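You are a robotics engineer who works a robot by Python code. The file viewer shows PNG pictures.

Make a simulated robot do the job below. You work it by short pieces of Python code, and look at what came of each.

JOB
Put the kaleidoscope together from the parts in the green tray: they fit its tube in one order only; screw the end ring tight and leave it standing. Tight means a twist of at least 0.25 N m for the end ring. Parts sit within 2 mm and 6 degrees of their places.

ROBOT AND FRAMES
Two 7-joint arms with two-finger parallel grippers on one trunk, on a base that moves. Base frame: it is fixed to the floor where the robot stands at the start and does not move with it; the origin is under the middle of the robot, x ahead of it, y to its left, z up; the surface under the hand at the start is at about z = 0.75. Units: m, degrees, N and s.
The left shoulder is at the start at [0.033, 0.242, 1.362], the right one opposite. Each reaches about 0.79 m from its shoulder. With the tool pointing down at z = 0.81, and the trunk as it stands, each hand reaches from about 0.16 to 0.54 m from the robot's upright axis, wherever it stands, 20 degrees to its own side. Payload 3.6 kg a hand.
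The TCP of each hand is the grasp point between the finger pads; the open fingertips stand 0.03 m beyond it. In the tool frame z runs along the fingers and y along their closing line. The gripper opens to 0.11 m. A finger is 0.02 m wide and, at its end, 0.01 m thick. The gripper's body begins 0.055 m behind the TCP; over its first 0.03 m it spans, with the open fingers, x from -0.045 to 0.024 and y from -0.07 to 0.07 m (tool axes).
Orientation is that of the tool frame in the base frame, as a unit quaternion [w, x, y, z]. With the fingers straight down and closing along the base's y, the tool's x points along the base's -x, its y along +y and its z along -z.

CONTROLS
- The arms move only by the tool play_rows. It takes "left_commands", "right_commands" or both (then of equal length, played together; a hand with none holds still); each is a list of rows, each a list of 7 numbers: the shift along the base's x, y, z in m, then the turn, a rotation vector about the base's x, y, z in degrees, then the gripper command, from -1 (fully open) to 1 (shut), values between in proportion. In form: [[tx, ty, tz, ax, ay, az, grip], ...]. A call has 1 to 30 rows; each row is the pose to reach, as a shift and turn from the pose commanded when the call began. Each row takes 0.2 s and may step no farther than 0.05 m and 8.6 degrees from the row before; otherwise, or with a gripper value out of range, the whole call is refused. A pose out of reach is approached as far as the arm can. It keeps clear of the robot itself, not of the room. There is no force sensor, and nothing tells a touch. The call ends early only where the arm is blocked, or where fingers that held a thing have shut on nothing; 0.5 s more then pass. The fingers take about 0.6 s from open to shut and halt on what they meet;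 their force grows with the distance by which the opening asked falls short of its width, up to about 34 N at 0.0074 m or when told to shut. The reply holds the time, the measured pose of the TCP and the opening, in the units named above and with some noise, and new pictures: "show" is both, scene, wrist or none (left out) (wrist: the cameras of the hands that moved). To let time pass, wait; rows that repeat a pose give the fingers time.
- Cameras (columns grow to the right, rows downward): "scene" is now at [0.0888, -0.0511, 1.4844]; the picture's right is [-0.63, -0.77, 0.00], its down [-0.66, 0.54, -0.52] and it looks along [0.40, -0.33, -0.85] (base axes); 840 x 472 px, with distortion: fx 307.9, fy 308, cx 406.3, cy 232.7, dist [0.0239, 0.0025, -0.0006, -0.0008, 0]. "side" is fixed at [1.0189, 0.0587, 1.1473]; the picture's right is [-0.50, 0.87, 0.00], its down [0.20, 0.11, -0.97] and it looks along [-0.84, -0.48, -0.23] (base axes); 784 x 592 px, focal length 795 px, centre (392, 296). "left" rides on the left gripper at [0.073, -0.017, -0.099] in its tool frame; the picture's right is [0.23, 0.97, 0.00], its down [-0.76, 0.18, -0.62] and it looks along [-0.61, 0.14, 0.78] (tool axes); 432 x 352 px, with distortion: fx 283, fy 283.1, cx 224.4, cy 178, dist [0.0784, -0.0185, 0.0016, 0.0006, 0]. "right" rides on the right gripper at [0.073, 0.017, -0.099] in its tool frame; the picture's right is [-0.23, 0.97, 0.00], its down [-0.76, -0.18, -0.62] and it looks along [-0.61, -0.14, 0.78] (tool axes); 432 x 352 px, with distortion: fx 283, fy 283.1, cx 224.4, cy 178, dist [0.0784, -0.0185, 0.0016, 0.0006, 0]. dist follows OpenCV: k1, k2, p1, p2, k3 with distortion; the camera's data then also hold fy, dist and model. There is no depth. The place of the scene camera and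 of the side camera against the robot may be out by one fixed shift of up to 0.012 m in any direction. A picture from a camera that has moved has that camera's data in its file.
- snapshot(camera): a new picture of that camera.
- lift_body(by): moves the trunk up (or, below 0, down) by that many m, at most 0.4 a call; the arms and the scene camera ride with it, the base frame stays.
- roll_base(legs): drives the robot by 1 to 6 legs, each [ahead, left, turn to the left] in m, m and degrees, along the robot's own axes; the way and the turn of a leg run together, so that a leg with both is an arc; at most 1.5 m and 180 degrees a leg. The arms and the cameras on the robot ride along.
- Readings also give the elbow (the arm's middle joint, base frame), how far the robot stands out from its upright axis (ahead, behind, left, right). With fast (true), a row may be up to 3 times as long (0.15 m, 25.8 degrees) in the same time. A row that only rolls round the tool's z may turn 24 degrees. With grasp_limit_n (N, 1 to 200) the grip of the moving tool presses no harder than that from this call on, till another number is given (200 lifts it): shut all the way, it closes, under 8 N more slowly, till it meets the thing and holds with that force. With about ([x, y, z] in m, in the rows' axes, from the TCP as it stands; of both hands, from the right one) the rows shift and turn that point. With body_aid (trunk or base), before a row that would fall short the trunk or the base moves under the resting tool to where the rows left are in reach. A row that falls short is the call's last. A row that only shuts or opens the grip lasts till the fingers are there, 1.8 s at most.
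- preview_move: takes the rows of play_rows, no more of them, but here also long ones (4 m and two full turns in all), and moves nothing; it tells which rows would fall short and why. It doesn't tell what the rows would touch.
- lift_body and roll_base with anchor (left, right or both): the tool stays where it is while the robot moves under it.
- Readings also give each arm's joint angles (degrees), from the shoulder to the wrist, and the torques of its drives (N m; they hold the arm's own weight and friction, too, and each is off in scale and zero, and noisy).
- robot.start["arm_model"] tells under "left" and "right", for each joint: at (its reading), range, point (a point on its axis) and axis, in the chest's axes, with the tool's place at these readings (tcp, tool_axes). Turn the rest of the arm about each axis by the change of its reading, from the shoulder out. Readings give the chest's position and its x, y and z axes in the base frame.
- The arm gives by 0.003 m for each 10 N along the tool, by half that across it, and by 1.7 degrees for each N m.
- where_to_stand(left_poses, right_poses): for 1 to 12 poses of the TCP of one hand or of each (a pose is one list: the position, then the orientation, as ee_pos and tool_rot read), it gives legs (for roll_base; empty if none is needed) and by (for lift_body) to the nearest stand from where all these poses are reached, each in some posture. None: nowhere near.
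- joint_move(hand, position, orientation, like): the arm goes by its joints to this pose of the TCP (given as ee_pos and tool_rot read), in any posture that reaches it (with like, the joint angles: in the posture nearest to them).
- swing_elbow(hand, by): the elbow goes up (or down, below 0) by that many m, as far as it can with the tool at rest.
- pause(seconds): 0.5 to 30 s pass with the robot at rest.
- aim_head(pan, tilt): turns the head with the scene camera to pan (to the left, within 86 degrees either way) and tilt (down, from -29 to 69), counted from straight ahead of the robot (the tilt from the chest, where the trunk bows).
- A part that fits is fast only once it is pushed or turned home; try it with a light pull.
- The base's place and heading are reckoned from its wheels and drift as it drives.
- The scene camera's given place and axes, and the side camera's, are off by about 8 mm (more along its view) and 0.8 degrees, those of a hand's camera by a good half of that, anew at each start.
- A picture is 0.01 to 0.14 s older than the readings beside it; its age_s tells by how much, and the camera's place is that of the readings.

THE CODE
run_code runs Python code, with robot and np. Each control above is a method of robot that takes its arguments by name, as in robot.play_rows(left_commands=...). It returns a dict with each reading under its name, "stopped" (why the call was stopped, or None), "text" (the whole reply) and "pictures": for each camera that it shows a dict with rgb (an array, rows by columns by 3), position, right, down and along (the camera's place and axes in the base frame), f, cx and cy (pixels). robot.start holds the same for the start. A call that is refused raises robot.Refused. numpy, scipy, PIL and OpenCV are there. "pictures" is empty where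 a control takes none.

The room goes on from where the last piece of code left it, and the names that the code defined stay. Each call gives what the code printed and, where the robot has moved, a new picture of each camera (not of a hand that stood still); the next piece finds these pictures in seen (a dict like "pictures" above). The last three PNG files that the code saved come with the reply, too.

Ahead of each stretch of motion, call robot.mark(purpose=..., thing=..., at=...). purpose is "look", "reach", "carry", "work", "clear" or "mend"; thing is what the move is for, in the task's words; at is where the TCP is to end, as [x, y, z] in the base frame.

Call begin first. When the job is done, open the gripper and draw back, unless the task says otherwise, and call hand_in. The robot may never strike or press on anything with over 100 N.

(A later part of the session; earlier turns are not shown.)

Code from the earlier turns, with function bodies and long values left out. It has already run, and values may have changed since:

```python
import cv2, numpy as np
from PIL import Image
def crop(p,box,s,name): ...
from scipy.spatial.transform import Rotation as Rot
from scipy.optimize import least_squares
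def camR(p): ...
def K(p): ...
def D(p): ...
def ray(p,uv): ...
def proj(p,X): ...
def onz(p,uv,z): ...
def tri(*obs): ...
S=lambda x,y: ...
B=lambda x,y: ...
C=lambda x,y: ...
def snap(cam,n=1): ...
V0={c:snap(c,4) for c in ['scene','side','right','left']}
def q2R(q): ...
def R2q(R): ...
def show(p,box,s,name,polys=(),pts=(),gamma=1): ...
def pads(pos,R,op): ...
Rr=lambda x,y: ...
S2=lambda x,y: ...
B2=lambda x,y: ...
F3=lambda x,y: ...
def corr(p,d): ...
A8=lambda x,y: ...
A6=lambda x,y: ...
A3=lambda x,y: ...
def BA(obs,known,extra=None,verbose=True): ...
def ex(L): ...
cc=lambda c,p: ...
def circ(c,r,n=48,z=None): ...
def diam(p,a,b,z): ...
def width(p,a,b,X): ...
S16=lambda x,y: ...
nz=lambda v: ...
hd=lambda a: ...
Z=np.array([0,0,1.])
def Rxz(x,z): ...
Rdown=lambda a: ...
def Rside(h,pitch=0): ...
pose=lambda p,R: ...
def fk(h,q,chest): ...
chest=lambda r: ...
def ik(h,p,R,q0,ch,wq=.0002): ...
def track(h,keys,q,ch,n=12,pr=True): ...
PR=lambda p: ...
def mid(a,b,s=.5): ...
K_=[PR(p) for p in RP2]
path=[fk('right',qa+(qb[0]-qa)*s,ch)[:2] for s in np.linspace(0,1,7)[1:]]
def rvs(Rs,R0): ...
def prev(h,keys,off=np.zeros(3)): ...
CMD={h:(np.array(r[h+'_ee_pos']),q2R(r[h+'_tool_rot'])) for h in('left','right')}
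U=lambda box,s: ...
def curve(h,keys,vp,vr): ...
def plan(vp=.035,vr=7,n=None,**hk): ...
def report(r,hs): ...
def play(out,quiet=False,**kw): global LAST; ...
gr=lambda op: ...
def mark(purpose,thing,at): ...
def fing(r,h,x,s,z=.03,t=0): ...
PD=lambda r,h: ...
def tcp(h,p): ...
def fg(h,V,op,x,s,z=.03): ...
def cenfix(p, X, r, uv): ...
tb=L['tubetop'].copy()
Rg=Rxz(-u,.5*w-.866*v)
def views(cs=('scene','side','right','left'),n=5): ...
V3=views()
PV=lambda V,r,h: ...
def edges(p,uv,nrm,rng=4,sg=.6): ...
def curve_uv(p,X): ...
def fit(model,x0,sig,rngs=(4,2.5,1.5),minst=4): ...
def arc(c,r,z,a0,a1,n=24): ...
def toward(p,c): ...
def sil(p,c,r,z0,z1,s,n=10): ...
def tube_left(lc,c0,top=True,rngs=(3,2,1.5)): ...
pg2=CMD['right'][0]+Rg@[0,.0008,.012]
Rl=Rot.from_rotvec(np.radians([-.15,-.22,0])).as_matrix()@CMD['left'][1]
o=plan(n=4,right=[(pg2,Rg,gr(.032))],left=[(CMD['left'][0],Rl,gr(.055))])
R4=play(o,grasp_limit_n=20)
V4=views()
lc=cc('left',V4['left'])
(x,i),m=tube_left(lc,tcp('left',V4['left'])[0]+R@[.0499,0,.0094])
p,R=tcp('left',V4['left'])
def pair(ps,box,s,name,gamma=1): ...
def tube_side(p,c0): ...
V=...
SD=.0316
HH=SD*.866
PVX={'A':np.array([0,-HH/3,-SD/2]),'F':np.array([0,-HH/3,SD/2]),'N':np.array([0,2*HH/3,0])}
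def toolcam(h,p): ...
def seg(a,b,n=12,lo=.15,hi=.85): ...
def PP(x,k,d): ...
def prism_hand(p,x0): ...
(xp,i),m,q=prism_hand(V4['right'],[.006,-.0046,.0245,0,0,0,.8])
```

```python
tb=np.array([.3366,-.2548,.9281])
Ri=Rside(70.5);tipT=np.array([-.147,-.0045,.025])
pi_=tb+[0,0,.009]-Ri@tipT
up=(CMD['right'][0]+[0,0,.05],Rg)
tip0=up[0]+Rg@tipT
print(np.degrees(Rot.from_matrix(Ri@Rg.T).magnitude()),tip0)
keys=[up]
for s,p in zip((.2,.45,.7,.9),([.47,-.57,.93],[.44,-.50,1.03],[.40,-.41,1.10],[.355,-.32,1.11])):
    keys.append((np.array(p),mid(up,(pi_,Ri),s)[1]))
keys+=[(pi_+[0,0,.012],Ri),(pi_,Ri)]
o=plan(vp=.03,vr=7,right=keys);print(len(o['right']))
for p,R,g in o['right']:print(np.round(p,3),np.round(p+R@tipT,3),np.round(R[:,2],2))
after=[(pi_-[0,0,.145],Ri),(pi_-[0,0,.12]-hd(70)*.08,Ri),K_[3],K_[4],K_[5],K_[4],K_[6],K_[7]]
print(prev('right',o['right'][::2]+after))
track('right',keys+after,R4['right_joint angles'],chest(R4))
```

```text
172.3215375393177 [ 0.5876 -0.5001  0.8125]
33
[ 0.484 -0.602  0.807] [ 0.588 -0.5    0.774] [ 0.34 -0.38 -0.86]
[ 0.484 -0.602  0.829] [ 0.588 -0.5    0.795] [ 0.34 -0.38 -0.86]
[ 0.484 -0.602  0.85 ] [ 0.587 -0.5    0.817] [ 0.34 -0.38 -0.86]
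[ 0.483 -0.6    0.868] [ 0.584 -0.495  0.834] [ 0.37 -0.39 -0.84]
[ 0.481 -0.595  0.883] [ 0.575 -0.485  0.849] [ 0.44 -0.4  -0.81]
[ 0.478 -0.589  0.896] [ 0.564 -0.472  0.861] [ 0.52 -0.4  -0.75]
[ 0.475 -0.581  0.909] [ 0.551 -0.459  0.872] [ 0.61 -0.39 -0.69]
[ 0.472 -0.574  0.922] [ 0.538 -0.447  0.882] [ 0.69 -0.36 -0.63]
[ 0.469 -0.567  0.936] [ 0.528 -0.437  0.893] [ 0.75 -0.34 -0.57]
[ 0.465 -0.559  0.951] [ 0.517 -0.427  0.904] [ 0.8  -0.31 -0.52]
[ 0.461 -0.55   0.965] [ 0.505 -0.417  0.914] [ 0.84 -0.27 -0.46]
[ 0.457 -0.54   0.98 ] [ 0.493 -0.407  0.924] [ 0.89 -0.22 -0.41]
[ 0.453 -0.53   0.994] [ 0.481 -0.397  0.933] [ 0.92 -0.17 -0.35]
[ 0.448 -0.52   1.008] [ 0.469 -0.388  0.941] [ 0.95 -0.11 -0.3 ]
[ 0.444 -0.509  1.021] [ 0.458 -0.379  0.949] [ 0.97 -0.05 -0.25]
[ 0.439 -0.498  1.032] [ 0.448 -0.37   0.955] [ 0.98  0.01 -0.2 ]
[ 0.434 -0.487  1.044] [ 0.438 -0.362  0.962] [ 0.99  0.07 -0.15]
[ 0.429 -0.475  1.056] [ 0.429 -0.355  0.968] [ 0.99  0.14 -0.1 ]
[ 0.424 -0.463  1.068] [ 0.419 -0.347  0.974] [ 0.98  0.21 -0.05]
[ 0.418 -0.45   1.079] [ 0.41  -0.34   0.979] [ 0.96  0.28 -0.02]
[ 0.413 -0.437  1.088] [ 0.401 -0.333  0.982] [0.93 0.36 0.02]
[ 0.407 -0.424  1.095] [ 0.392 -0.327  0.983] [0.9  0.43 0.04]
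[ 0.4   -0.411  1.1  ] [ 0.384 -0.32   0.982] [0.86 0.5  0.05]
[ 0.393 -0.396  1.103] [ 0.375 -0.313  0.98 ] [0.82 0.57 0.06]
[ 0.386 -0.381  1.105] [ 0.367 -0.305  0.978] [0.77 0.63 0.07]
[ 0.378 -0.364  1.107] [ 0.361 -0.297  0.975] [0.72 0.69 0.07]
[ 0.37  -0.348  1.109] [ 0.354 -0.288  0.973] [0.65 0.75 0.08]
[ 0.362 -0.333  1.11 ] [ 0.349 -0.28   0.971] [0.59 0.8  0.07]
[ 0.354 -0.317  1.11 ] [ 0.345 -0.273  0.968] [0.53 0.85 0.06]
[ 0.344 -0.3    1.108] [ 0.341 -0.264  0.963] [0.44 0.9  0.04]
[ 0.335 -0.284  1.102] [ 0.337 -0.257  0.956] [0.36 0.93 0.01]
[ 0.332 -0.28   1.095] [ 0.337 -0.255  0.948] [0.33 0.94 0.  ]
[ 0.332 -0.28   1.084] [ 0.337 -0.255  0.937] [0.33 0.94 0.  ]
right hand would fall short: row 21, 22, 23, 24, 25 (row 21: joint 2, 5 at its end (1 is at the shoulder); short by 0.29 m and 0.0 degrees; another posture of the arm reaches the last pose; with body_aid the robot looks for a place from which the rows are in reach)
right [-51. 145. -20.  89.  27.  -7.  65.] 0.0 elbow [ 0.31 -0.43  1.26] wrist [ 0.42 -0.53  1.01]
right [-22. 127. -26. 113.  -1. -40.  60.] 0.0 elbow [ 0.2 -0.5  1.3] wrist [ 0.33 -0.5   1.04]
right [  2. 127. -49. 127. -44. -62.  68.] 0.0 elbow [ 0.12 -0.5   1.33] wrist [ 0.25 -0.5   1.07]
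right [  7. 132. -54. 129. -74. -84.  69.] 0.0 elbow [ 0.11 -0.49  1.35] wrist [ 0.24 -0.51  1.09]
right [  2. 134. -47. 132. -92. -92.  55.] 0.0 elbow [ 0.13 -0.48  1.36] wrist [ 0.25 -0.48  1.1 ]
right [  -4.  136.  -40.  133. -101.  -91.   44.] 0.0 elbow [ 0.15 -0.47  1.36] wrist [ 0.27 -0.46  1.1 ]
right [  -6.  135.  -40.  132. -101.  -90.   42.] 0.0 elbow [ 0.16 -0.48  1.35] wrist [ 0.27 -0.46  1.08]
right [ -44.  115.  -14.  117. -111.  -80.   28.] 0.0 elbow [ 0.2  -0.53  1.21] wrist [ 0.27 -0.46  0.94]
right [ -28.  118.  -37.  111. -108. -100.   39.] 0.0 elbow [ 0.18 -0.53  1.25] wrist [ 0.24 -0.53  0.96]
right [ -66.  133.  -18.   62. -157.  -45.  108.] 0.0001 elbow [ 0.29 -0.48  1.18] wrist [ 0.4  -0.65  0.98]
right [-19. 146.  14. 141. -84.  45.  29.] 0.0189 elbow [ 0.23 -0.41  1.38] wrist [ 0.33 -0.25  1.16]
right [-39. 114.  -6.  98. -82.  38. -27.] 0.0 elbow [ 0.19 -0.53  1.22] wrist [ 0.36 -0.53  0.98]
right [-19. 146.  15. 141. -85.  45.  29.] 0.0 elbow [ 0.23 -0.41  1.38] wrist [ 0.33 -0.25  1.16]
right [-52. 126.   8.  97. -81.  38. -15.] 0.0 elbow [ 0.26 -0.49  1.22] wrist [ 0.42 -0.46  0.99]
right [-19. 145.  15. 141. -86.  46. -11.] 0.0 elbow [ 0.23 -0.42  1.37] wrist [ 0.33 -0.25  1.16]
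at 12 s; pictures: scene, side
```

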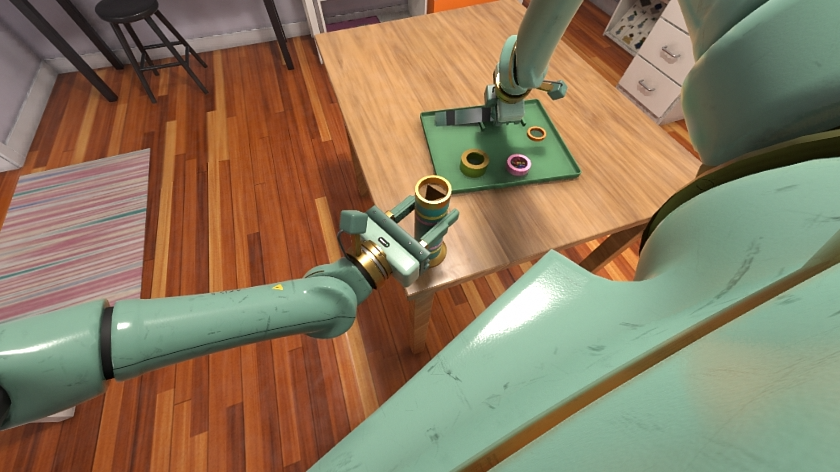

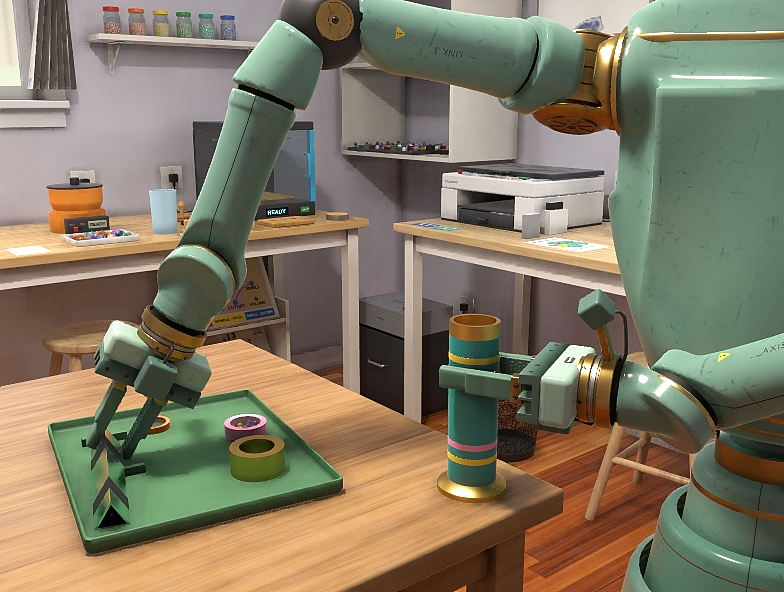

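```python
keys=[up]+[(np.array(p),path[i][1]) for i,p in((0,[.483,-.56,.905]),(1,[.47,-.50,.965]),(2,[.447,-.44,1.02]),(3,[.413,-.38,1.065]),(4,[.372,-.325,1.095]))]+[(pi_+[0,0,.01],Ri),(pi_,Ri)]
o=plan(vp=.04,vr=7.6,right=keys);print(len(o['right']))
for p,R,g in o['right'][::2]:print(np.round(p,3),np.round(p+R@tipT,3),np.round(R[:,2],2))
print(prev('right',o['right'][::2]+after))
track('right',keys+after,R4['right_joint angles'],chest(R4))
```

```text
39
[ 0.484 -0.602  0.81 ] [ 0.588 -0.5    0.777] [ 0.34 -0.38 -0.86]
[ 0.484 -0.601  0.854] [ 0.587 -0.498  0.821] [ 0.34 -0.37 -0.86]
[ 0.484 -0.592  0.876] [ 0.568 -0.473  0.844] [ 0.37 -0.28 -0.89]
[ 0.483 -0.575  0.891] [ 0.534 -0.437  0.865] [ 0.39 -0.14 -0.91]
[ 0.483 -0.558  0.908] [ 0.501 -0.411  0.887] [ 0.4  -0.01 -0.92]
[ 0.48  -0.539  0.927] [ 0.469 -0.391  0.912] [ 0.41  0.11 -0.91]
[ 0.475 -0.519  0.947] [ 0.435 -0.375  0.937] [ 0.41  0.22 -0.88]
[ 0.469 -0.498  0.967] [ 0.404 -0.364  0.958] [ 0.42  0.33 -0.85]
[ 0.463 -0.478  0.986] [ 0.376 -0.358  0.974] [ 0.42  0.43 -0.8 ]
[ 0.455 -0.458  1.005] [ 0.349 -0.354  0.986] [ 0.41  0.53 -0.74]
[ 0.446 -0.437  1.022] [ 0.327 -0.351  0.994] [ 0.4   0.62 -0.68]
[ 0.435 -0.416  1.039] [ 0.31  -0.347  0.996] [ 0.39  0.7  -0.6 ]
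[ 0.423 -0.395  1.055] [ 0.298 -0.34   0.994] [ 0.39  0.77 -0.51]
[ 0.41  -0.375  1.068] [ 0.292 -0.333  0.988] [ 0.38  0.81 -0.44]
[ 0.395 -0.355  1.082] [ 0.29  -0.322  0.982] [ 0.38  0.85 -0.36]
[ 0.381 -0.336  1.093] [ 0.294 -0.307  0.975] [ 0.37  0.89 -0.27]
[ 0.366 -0.317  1.095] [ 0.302 -0.291  0.962] [ 0.36  0.92 -0.18]
[ 0.347 -0.297  1.095] [ 0.319 -0.271  0.951] [ 0.35  0.93 -0.08]
[ 0.334 -0.282  1.094] [ 0.335 -0.257  0.947] [ 0.34  0.94 -0.01]
[ 0.332 -0.28   1.084] [ 0.337 -0.255  0.937] [0.33 0.94 0.  ]
every row is in reach
right [-51. 145. -20.  89.  27.  -7.  65.] 0.0 elbow [ 0.31 -0.43  1.26] wrist [ 0.42 -0.53  1.01]
right [-32. 135. -20.  92.  -0.  17.  36.] 0.0 elbow [ 0.24 -0.47  1.3 ] wrist [ 0.41 -0.56  1.08]
right [-13. 125. -20.  96. -17.  39.   6.] 0.0 elbow [ 0.17 -0.5   1.31] wrist [ 0.39 -0.56  1.13]
right [  7. 115. -24. 101. -26.  54. -23.] 0.0 elbow [ 0.11 -0.53  1.28] wrist [ 0.37 -0.56  1.15]
right [ 32. 110. -40. 111. -22.  60. -54.] 0.0 elbow [ 0.07 -0.54  1.25] wrist [ 0.34 -0.53  1.15]
right [ 52. 110. -59. 123. -10.  59. -92.] 0.0 elbow [ 0.03 -0.54  1.23] wrist [ 0.3  -0.5   1.14]
right [  66.  110.  -79.  133.   -1.   58. -136.] 0.0 elbow [ 0.02 -0.55  1.21] wrist [ 0.27 -0.46  1.09]
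right [  66.  109.  -80.  132.   -1.   58. -138.] 0.0 elbow [ 0.02 -0.55  1.21] wrist [ 0.27 -0.46  1.08]
right [  59.   92.  -98.  117.    1.   62. -165.] 0.0 elbow [ 0.09 -0.56  1.15] wrist [ 0.27 -0.46  0.94]
right [  58.  102.  -97.  112.   -9.   80. -166.] 0.0 elbow [ 0.05 -0.55  1.18] wrist [ 0.24 -0.53  0.96]
right [  54.   77.  -69.   62. -109.   77.  -64.] 0.0 elbow [ 0.16 -0.54  1.1 ] wrist [ 0.4  -0.65  0.98]
right [  74.   65.  -63.  141. -137.  125.    4.] 0.0 elbow [ 0.22 -0.52  1.11] wrist [ 0.33 -0.25  1.16]
right [  52.   88.  -74.   98. -116.   69.  -32.] 0.0 elbow [ 0.11 -0.55  1.13] wrist [ 0.36 -0.53  0.98]
right [  76.   66.  -64.  141. -137.  124.    5.] 0.0 elbow [ 0.22 -0.52  1.11] wrist [ 0.33 -0.25  1.16]
right [  56.   75.  -70.   97. -127.   82.  -26.] 0.0 elbow [ 0.16 -0.54  1.09] wrist [ 0.42 -0.46  0.99]
right [  79.   66.  -68.  141. -135.  122.  -34.] 0.0 elbow [ 0.22 -0.52  1.12] wrist [ 0.33 -0.25  1.16]
at 12 s; pictures: scene, side
```

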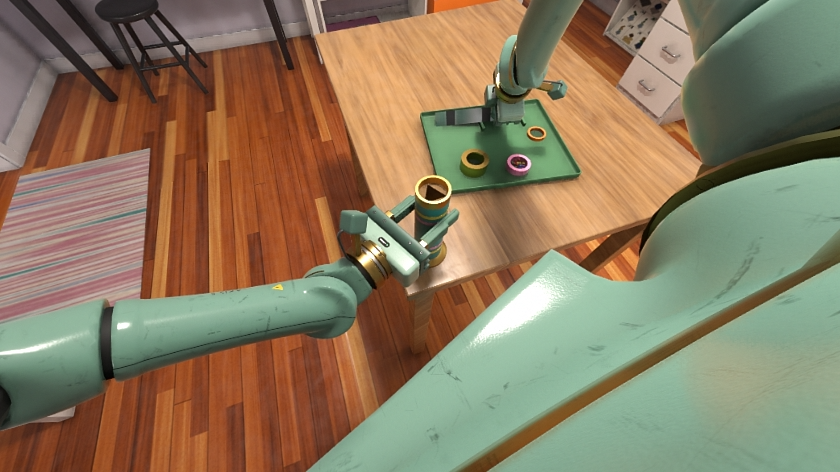

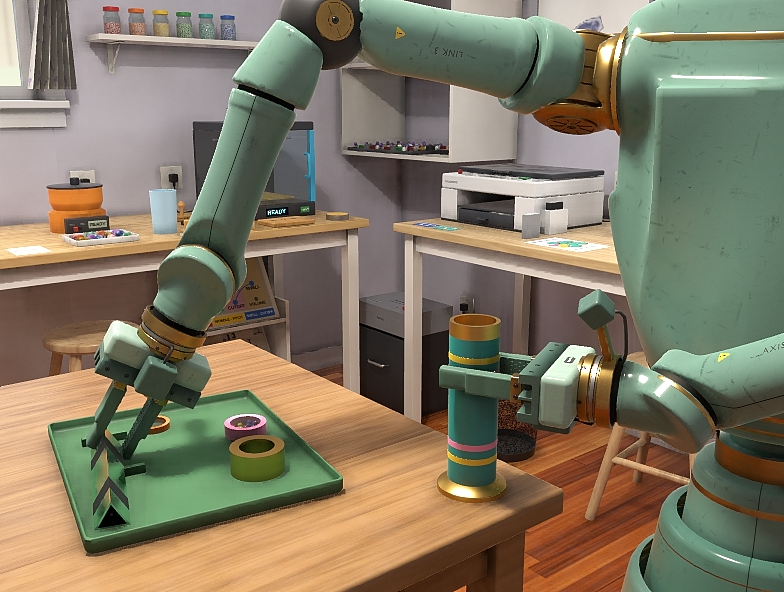

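```python
mark('carry','mirror prism',pi_)
r=play({'right':o['right'][:9]})
(x,i),m,q=prism_hand(snap('right',2),xp);print(x[:3],np.degrees(x[3:6]),i)
if not r['stopped'] and r['right_opening']>.025 and np.abs(np.degrees(x[3:6])).max()<4:
    R5=play({'right':o['right'][9:]})
    V5=views()
    (x,i),m,q=prism_hand(V5['right'],xp);print(x[:3],np.degrees(x[3:6]),i)
    def prismW(p,R,x,ds=(0,.1083,.1283,.153)): return [np.array([p+R@PP(x,k,d) for k in'AFN']) for d in ds]
    pw=prismW(*CMD['right'],x)
    show(cc('side',V5['side']),(420,140,530,360),5,'a.png',pw)
    show(cc('left',V5['left']),(150,0,340,140),6,'b.png',pw)
    show(cc('scene',V5['scene']),(390,70,500,220),7,'c.png',pw)
```

```text
right pos [0.4798, -0.5576, 0.9075] err mm [-3.1  0.1 -0.2] deg [-0.25  0.16  0.33] open 0.0274 
  q [-30.2, 134.7, -21.1, 92.7, -0.1, 17.5, 33.6] 
  tq [11.04, 9.96, 2.91, -3.62, 0.13, -0.31, 0.06]
t 14.6 stopped None chest [0.0613, -0.0012, 1.1626]
[ 0.0061 -0.0045  0.0254] [-0.1067  0.6985  0.1282] (np.float64(0.19), [12, 12, 30, 12, 12, 12])
right pos [0.3297, -0.2815, 1.085] err mm [-2.8 -1.6  0.9] deg [0.07 0.05 0.09] open 0.0274 
  q [67.3, 109.5, -81.8, 132.2, -1.9, 58.8, -137.3] 
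  tq [1.45, 6.82, 6.22, 1.27, 0.54, 0.52, 0.05]
t 21.0 stopped None chest [0.0612, -0.0012, 1.1626]
[ 0.0061 -0.0045  0.0252] [-0.062   0.6958  0.3501] (np.float64(0.12), [12, 12, 30, 12, 12, 12])
code4:13: RuntimeWarning: invalid value encountered in cast
  cv2.polylines(im,[np.round(uv*16).astype(np.int32)],True,cols[i%6],1,cv2.LINE_AA,4)
at 21 s; pictures: scene, right, side, a.png, b.png, c.png
```

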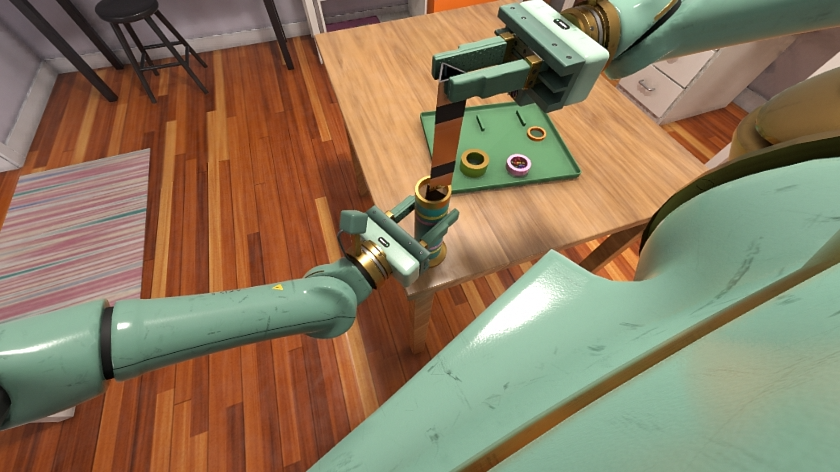

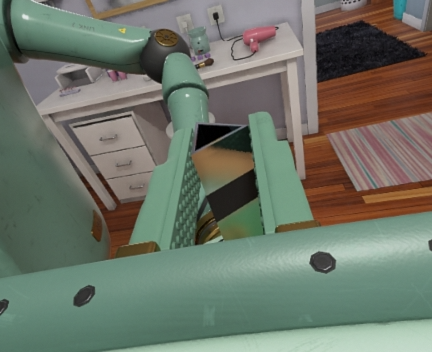

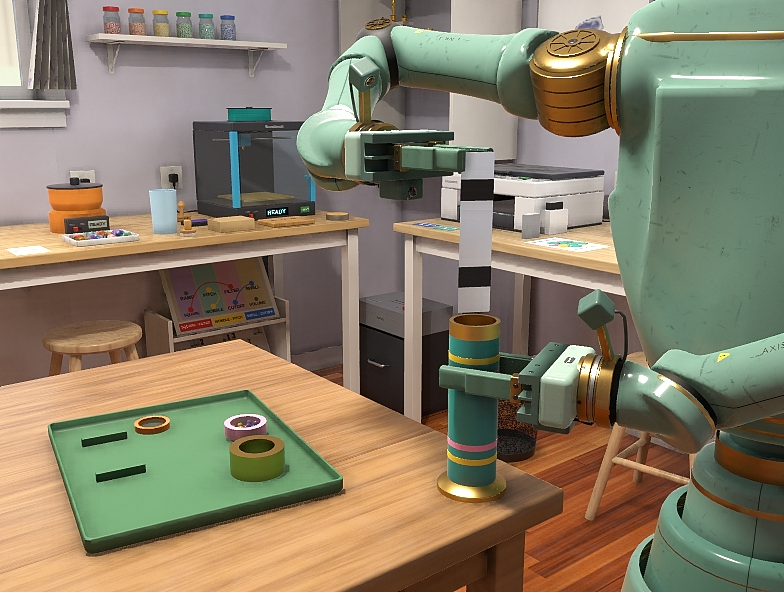

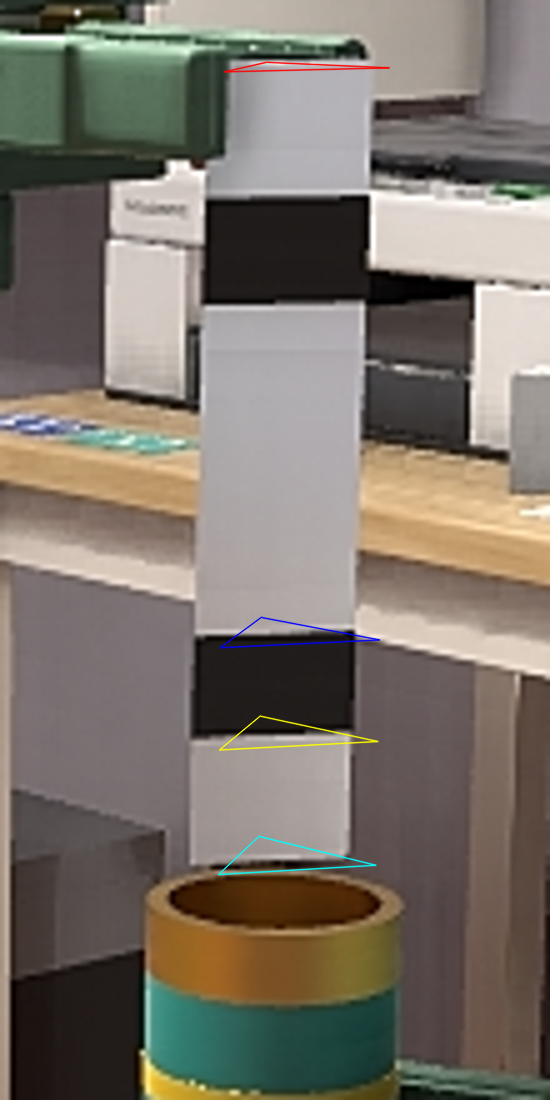

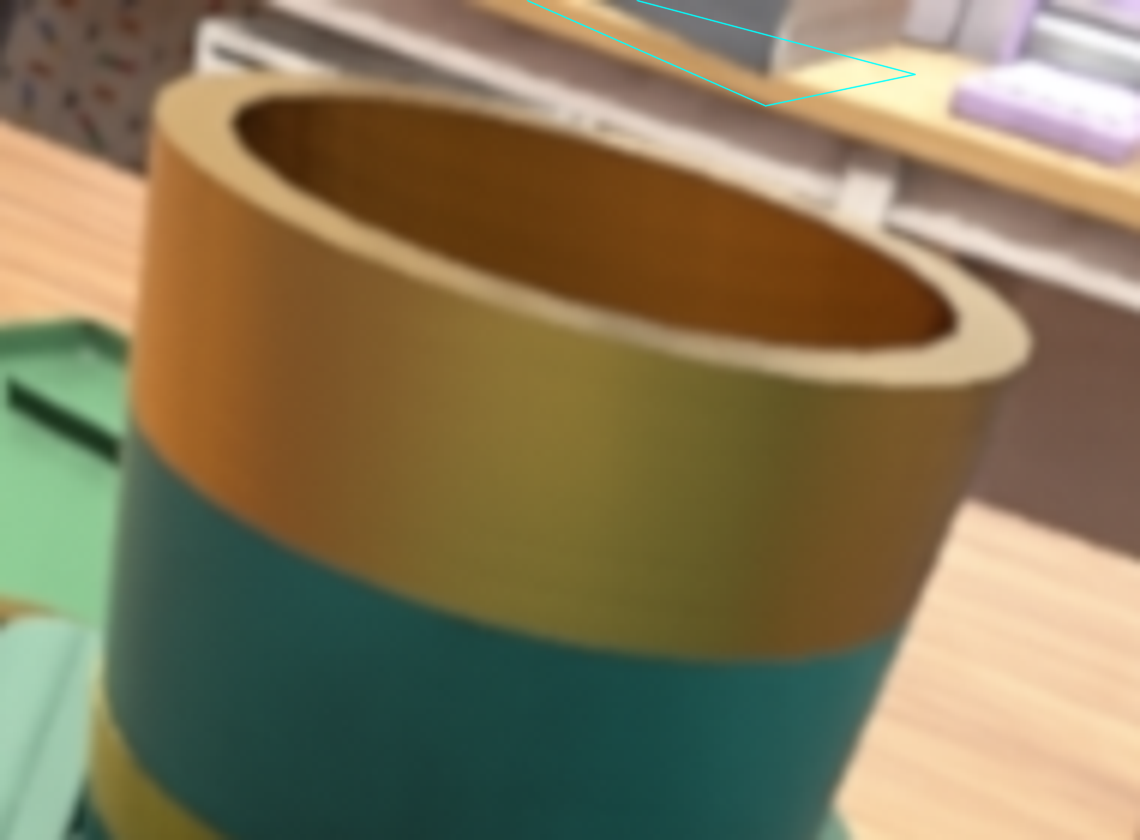

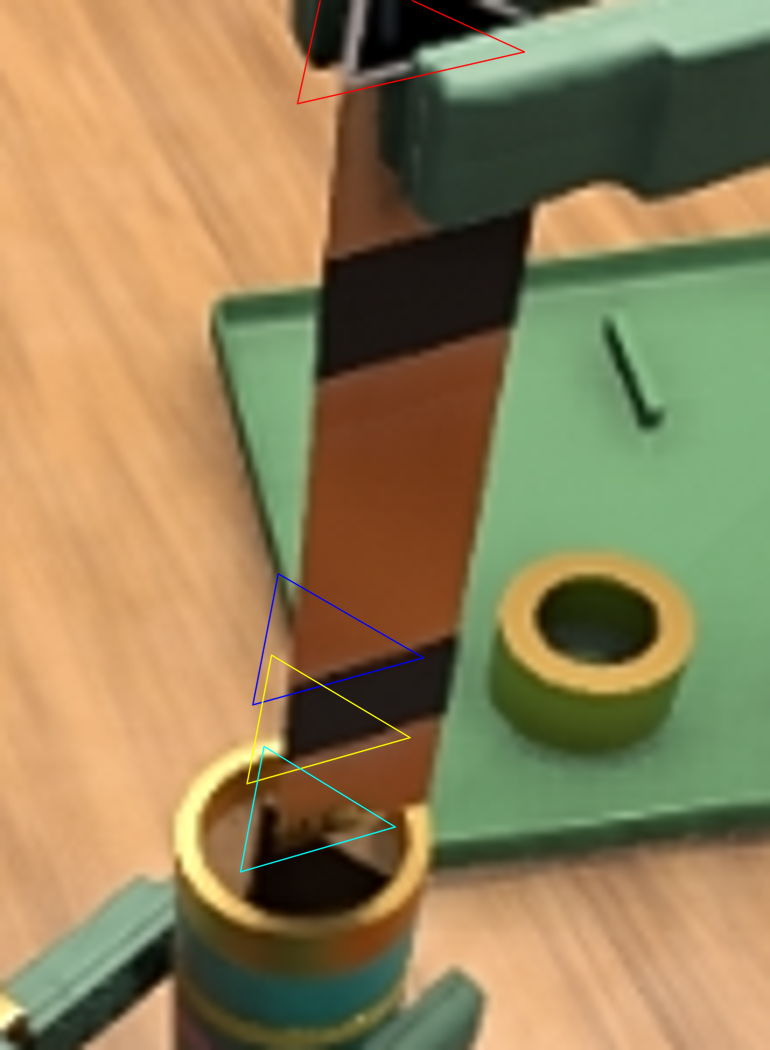

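```python
def shifted(p,d): q=dict(p);q['position']=p['position']-d;return q
def reg_scene(p,a0=-130,a1=130):
    p=cc('scene',p);a=toward(p,tb)
    m=lambda x:[(p,arc(tb+[x[0],x[1],0],.025+x[2],tb[2],a+a0,a+a1,30)),(p,arc(tb+[x[0],x[1],0],.021-x[2],tb[2],a+a0,a+a1,30))]
    x,i=fit(m,[0,0,0],np.array([.003,.003,.0005]),rngs=(1.5,1.2,1));print('scene reg',x*1e3,i);return shifted(p,np.array([x[0],x[1],0]))
def reg_side(p):
    p=cc('side',p);a=toward(p,tb);lat=hd(a+90)
    def m(x):
        c=tb+lat*x[0]+Z*x[1]
        return [(p,sil(p,c,x[2],.897,.926,s,20)) for s in(-1,1)]+[(p,arc(c,.021,c[2],a-120,a+120)),(p,arc(c,.025,c[2]-.0143,a-60,a+60))]
    x,i=fit(m,[0,0,.025],np.array([.003,.003,.0005]),rngs=(2,1.5,1));print('side reg',x*1e3,i);return shifted(p,lat*x[0]+Z*x[1])
def reg_left(p):
    t,R=tcp('left',p);lc=cc('left',p);(x,i),m=tube_left(lc,t+R@[.05,.0005,.0116]);print('left reg',R.T@(x[:3]-t),i);return shifted(lc,x[:3]-tb)
reg_scene(V4['scene'],-175,175);reg_scene(V4['scene'],-130,100)
cS,cD,cL=reg_scene(V5['scene'],-130,100),reg_side(V5['side']),reg_left(V5['left'])
def PW(x,k,h): return x[:3]+Rot.from_rotvec(x[3:6]).apply(Ri@PVX[k]+[0,0,h])   # h above the lower end
f1=U((420,140),5);f2=U((390,70),7);f3=U((150,0),6)
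ob=[(cD,'N',0,f1(191,863)),(cD,'F',0,f1(349,858)),(cD,'N',.1283,f1(206,198)),(cD,'F',.1283,f1(369,196)),(cS,'F',.0247,f2(286,760)),(cS,'A',.0247,f2(444,714)),(cS,'F',.108,f2(318,381)),(cS,'A',.108,f2(513,324)),(cL,'F',0,f3(775,72)),(cL,'A',0,f3(905,45))]
s=least_squares(lambda x:np.concatenate([proj(c,PW(x,k,h))[0]-uv for c,k,h,uv in ob]+[x[3:6]/.02]),[*tb,0,0,0]);x0=s.x;print((x0[:3]-tb)*1e3,np.degrees(x0[3:]),np.round(s.fun,1))
def m(x):
    P_=lambda k,h:PW(x,k,h)
    o=[(cD,seg(P_(k,a),P_(k,b),14)) for k in'NF' for a,b in((0,.0247),(.0247,.045),(.108,.128))]+[(cD,seg(P_('N',h),P_('F',h))) for h in(.0247,.045,.108,.1283)]
    o+=[(cS,seg(P_(k,a),P_(k,b),14)) for k in'AF' for a,b in((.0247,.045),(.05,.1),(.108,.128))]+[(cS,seg(P_('A',h),P_('F',h),6)) for h in(.0247,.045,.108)]
    o+=[(cL,seg(P_('N',0),P_('F',0),10,.6,.95)),(cL,seg(P_('F',0),P_('F',.003),5,.3,1))]
    return o
xw,i=fit(m,x0,np.array([.002]*3+[.02]*3),rngs=(1.8,1.3));print((xw[:3]-tb)*1e3,np.degrees(xw[3:]),i)
tr=[np.array([PW(xw,k,h) for k in'AFN']) for h in(0,.0247,.045,.108,.1283)]
show(cD,(435,250,515,345),10,'a.png',tr+[circ(tb,.021)]);show(cS,(405,130,475,215),12,'b.png',tr+[circ(tb,.021)]);show(cL,(170,0,330,80),7,'c.png',tr[:1]+[circ(tb,.021)])
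```

```text
scene reg [ 1.1742 -0.4631  0.2818] (np.float64(0.1), [30, 30])
scene reg [ 1.4021 -0.6201  0.2739] (np.float64(0.19), [30, 30])
scene reg [ 1.2647 -0.832   0.0969] (np.float64(0.1), [30, 30])
side reg [-0.0659  0.4345 24.6968] (np.float64(0.1), [20, 20, 24, 24])
left reg [0.05   0.0005 0.0117] (np.float64(0.11), [24, 20, 20, 24, 24])
[-2.245  -4.6985  9.9369] [-0.0138 -0.2207  0.605 ] [-0.  -0.6 -0.4 -1.1 -0.2 -0.4 -0.4 -0.5 -0.5  0.6 -0.   0.2 -0.4 -0.1
 -0.   0.4 -0.2  0.5  0.1 -0.1 -0.  -0.2  0.5]
[-2.3316 -4.7795  9.7634] [-0.1831 -0.3156 -0.8685] (np.float64(0.18), [14, 14, 14, 14, 14, 14, 12, 12, 12, 12, 14, 14, 14, 14, 14, 14, 6, 6, 6, 8, 4])
at 21 s; pictures: a.png, b.png, c.png
```

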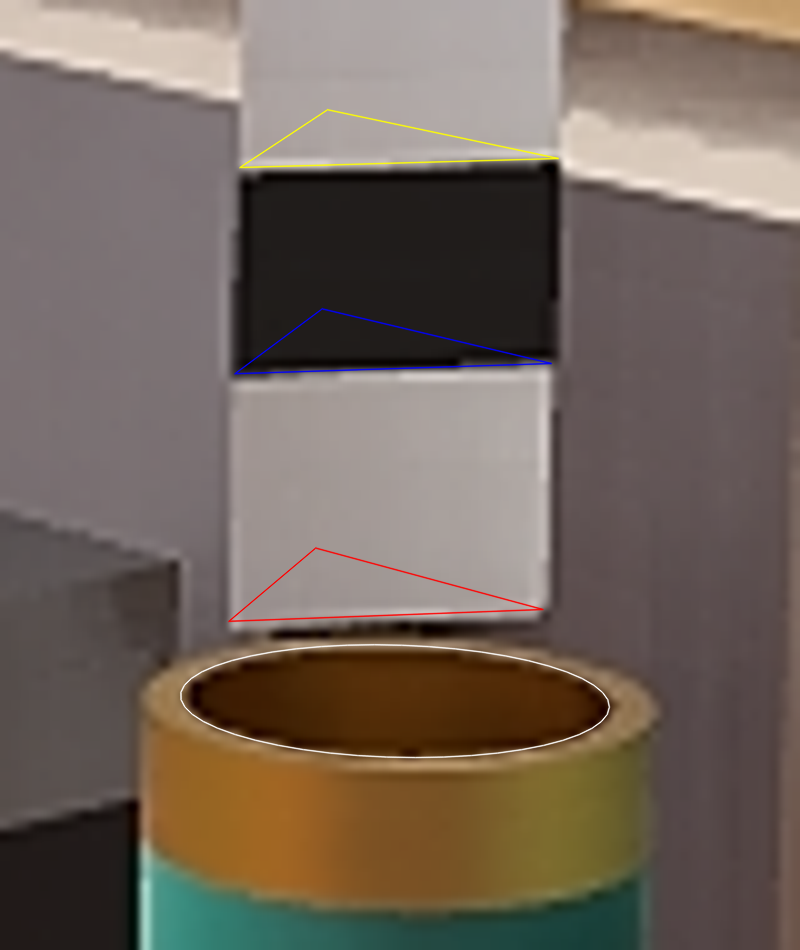

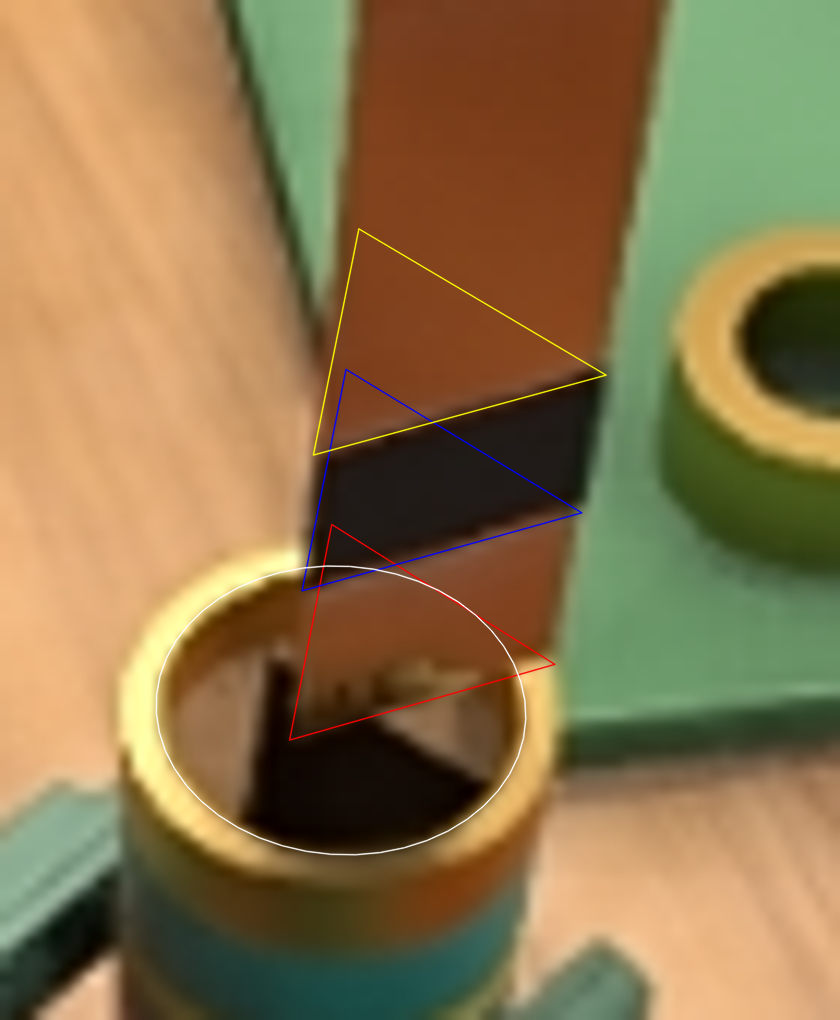

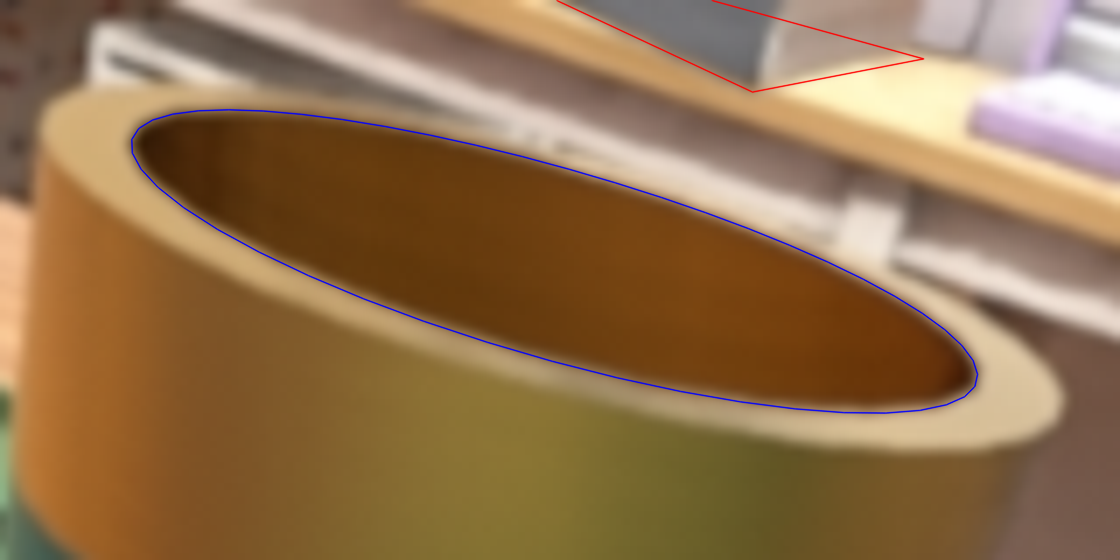

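```python
def adj(h,d=(0,0,0),rv=(0,0,0),about=(0,0,0),base=None):
    p,R=base or CMD[h];R2=Rot.from_rotvec(np.radians(rv)).as_matrix()@R
    return p+R@about+np.array(d)-R2@about,R2
k1=adj('right',[.0023,.00475,-.005],[.85,.1,0],tipT);k2=adj('right',[.0023,.00475,-.016],[.85,.1,0],tipT)
mark('carry','mirror prism',k2[0])
R6=play(plan(vp=.004,right=[k1,k2]))
V6=views()
cS,cD,cL=reg_scene(V6['scene'],-130,90),shifted(cc('side',V6['side']),cc('side',V6['side'])['position']-cD['position']),reg_left(V6['left'])
def m(x):
    P_=lambda k,h:PW(x,k,h);h0=tb[2]-x[2]
    o=[(cD,seg(P_(k,a),P_(k,b),14)) for k in'NF' for a,b in((h0,.0247),(.0247,.045),(.108,.128))]+[(cD,seg(P_('N',h),P_('F',h))) for h in(.0247,.045,.108,.1283)]
    o+=[(cS,seg(P_(k,a),P_(k,b),14)) for k in'AF' for a,b in((.0247,.045),(.05,.1),(.108,.128))]+[(cS,seg(P_('A',h),P_('F',h),6)) for h in(.0247,.045,.108)]
    o+=[(cL,seg(P_(k,h0-.002),P_(k,h0+.008),10,0,1)) for k in'AFN']
    return o
xw,i=fit(m,[*(tb-[0,0,.0062]),.011,-.002,0],np.array([.002]*3+[.02]*3),rngs=(3,1.8,1.3));print((xw[:3]-tb)*1e3,np.degrees(xw[3:]),i)
tr=[np.array([PW(xw,k,h) for k in'AFN']) for h in(0,.0247,.045,.108,.1283)]
show(cD,(435,250,515,345),10,'a.png',tr+[circ(tb,.021)]);show(cS,(405,130,475,215),12,'b.png',tr+[circ(tb,.021)]);show(cL,(170,0,330,80),7,'c.png',[a[1] for a in m(xw)[-3:]]+[circ(tb,.021)])
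```

```text
right pos [0.3325, -0.2779, 1.0676] err mm [-2.6 -0.6 -0.1] deg [-0.   0.1 -0.2] open 0.0274 
  q [66.8, 107.4, -84.8, 131.6, -0.6, 57.6, -141.0] 
  tq [2.2, 6.72, 5.78, 1.42, 0.53, 0.54, 0.08]
t 22.5 stopped None chest [0.0612, -0.0012, 1.1626]
scene reg [ 1.2063 -0.6819  0.0911] (np.float64(0.1), [29, 30])
left reg [0.05   0.0005 0.0117] (np.float64(0.12), [24, 20, 20, 24, 24])
[ 0.8152  0.7509 -6.4345] [ 0.6066 -0.4612 -0.0513] (np.float64(0.21), [14, 14, 14, 14, 14, 14, 12, 12, 12, 12, 14, 14, 14, 14, 14, 14, 6, 6, 6, 9, 9, 6])
at 23 s; pictures: scene, right, side, a.png, b.png, c.png
```

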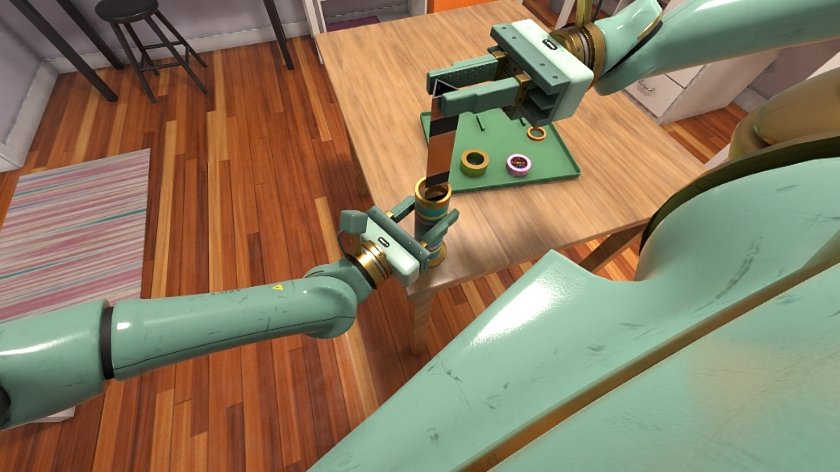

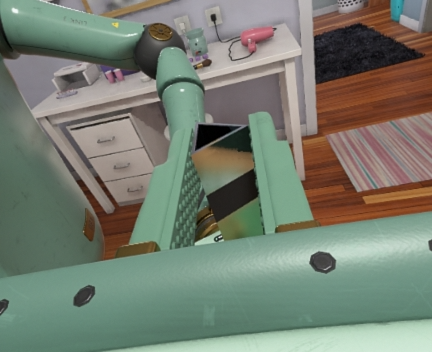

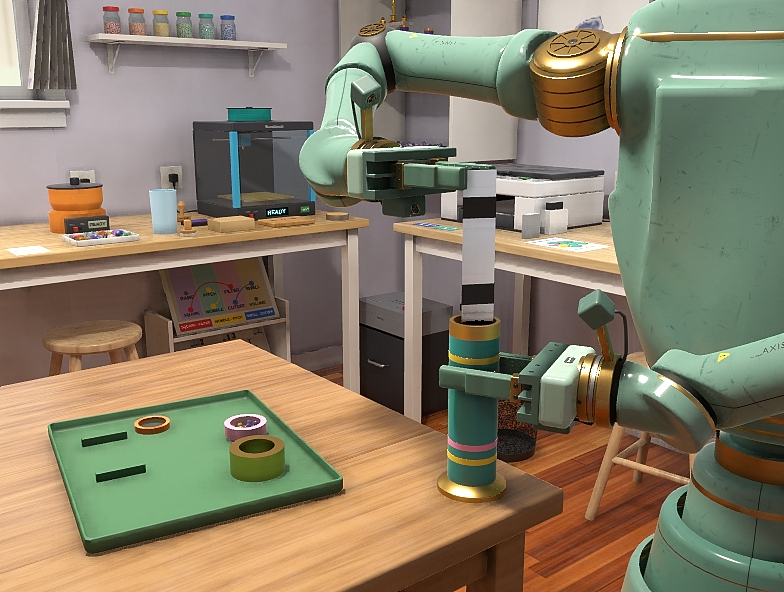

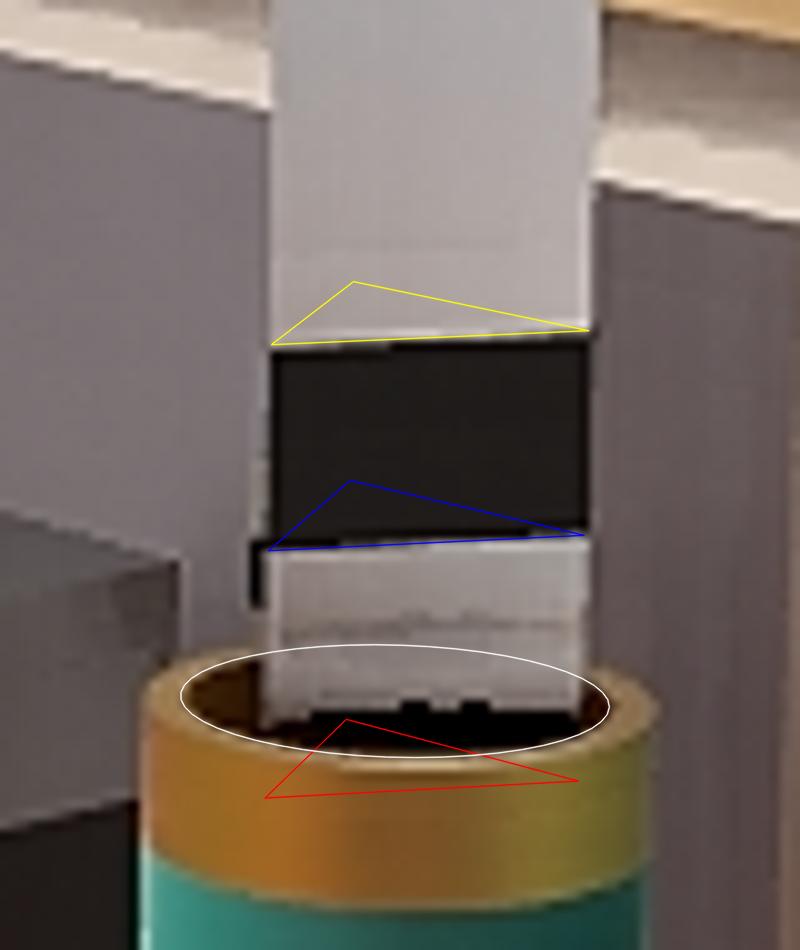

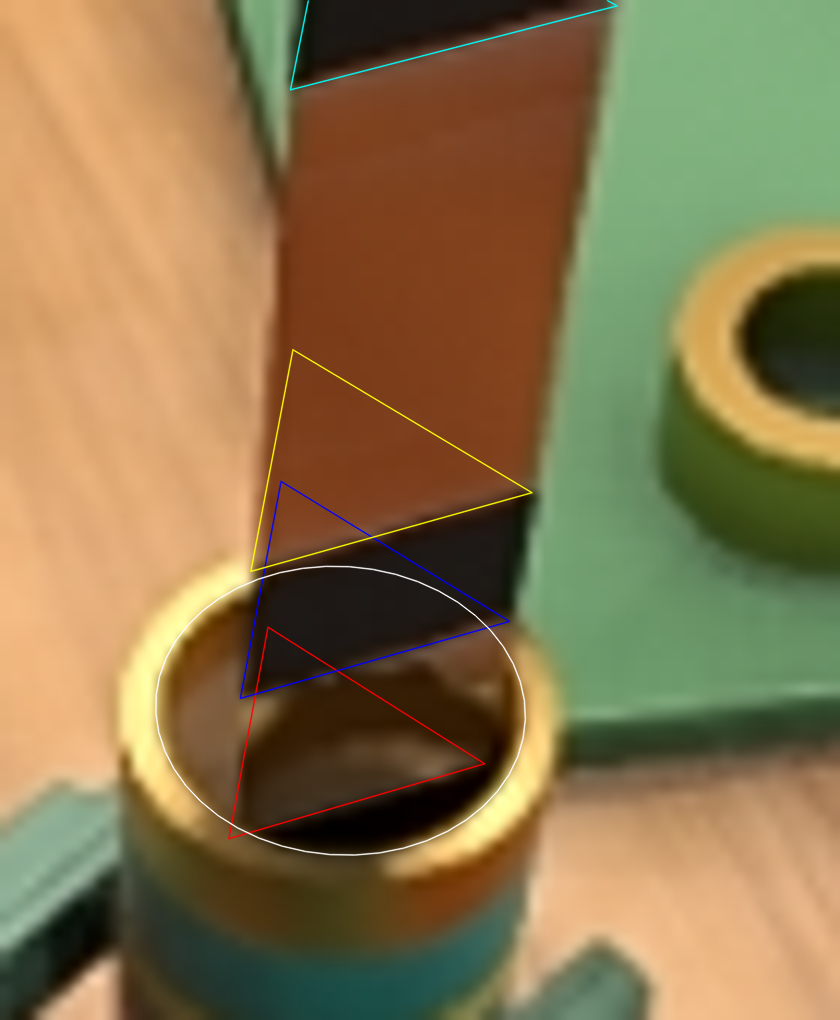

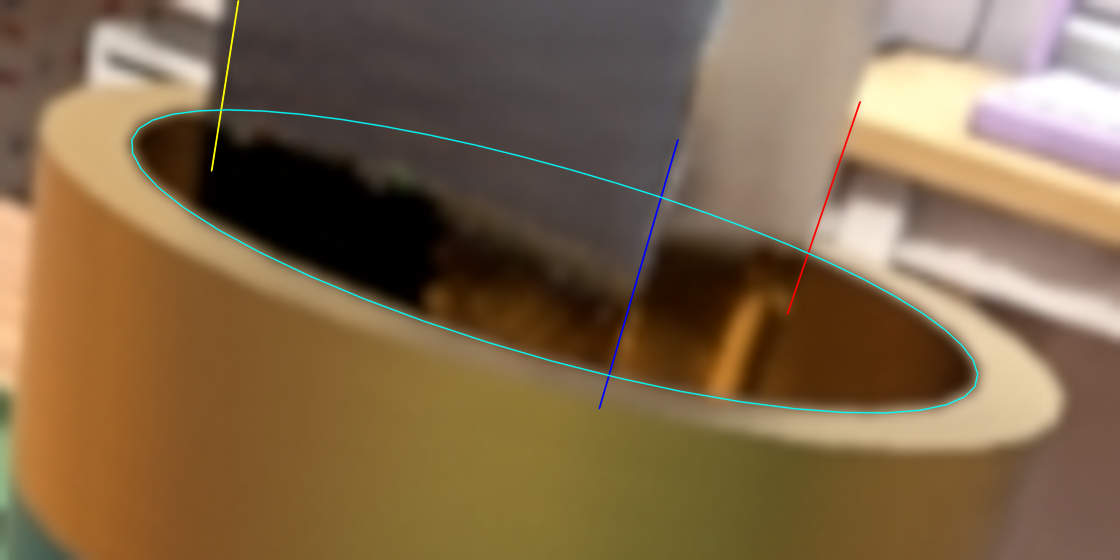

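```python
k1=adj('right',[-.0007,-.0006,-.002]);k2=adj('right',[-.0007,-.0005,-.0115])
mark('carry','mirror prism',k2[0])
R7=play(plan(vp=.003,right=[k1,k2]))
dD=cc('side',V6['side'])['position']-cD['position']
def chk(x0):
    global cS,cD,cL,V
    V=views(n=3)
    cS,cD,cL=reg_scene(V['scene'],-130,90),shifted(cc('side',V['side']),dD),reg_left(V['left'])
    xw,i=fit(m,x0,np.array([.002]*3+[.02]*3),rngs=(3,1.8,1.3));print((xw[:3]-tb)*1e3,np.degrees(xw[3:]),i)
    (x,i),_,q=prism_hand(V['right'],xp);print('in hand',x[:3],np.degrees(x[3:6]),i)
    return xw
xw=chk([*(tb-[0,0,.0175]),.011,-.004,0])
tr=[np.array([PW(xw,k,h) for k in'AFN']) for h in(0,.0247,.045,.108,.1283)]
show(cD,(435,250,515,345),10,'a.png',tr+[circ(tb,.021)])
```

```text
right pos [0.3331, -0.2774, 1.0556] err mm [-1.3  0.4 -0.6] deg [-0.07  0.06 -0.13] open 0.0274 
  q [66.3, 106.5, -86.7, 130.9, -0.6, 58.0, -143.4] 
  tq [2.09, 6.33, 5.7, 1.31, 0.46, 0.67, 0.0]
t 23.8 stopped None chest [0.0611, -0.0011, 1.1626]
scene reg [ 1.1467 -0.6383  0.0435] (np.float64(0.11), [27, 29])
left reg [0.05   0.0005 0.0117] (np.float64(0.11), [24, 20, 20, 24, 24])
[ -0.5698   0.6191 -18.1076] [ 0.7395 -0.3626  0.1417] (np.float64(0.22), [14, 14, 14, 14, 14, 14, 12, 12, 12, 12, 14, 14, 14, 14, 14, 14, 6, 6, 6, 9, 7, 6])
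in hand [ 0.006  -0.0045  0.0253] [-0.2051  0.7612  0.206 ] (np.float64(0.13), [12, 12, 30, 12, 12, 12])
at 24 s; pictures: scene, right, side, a.png
```

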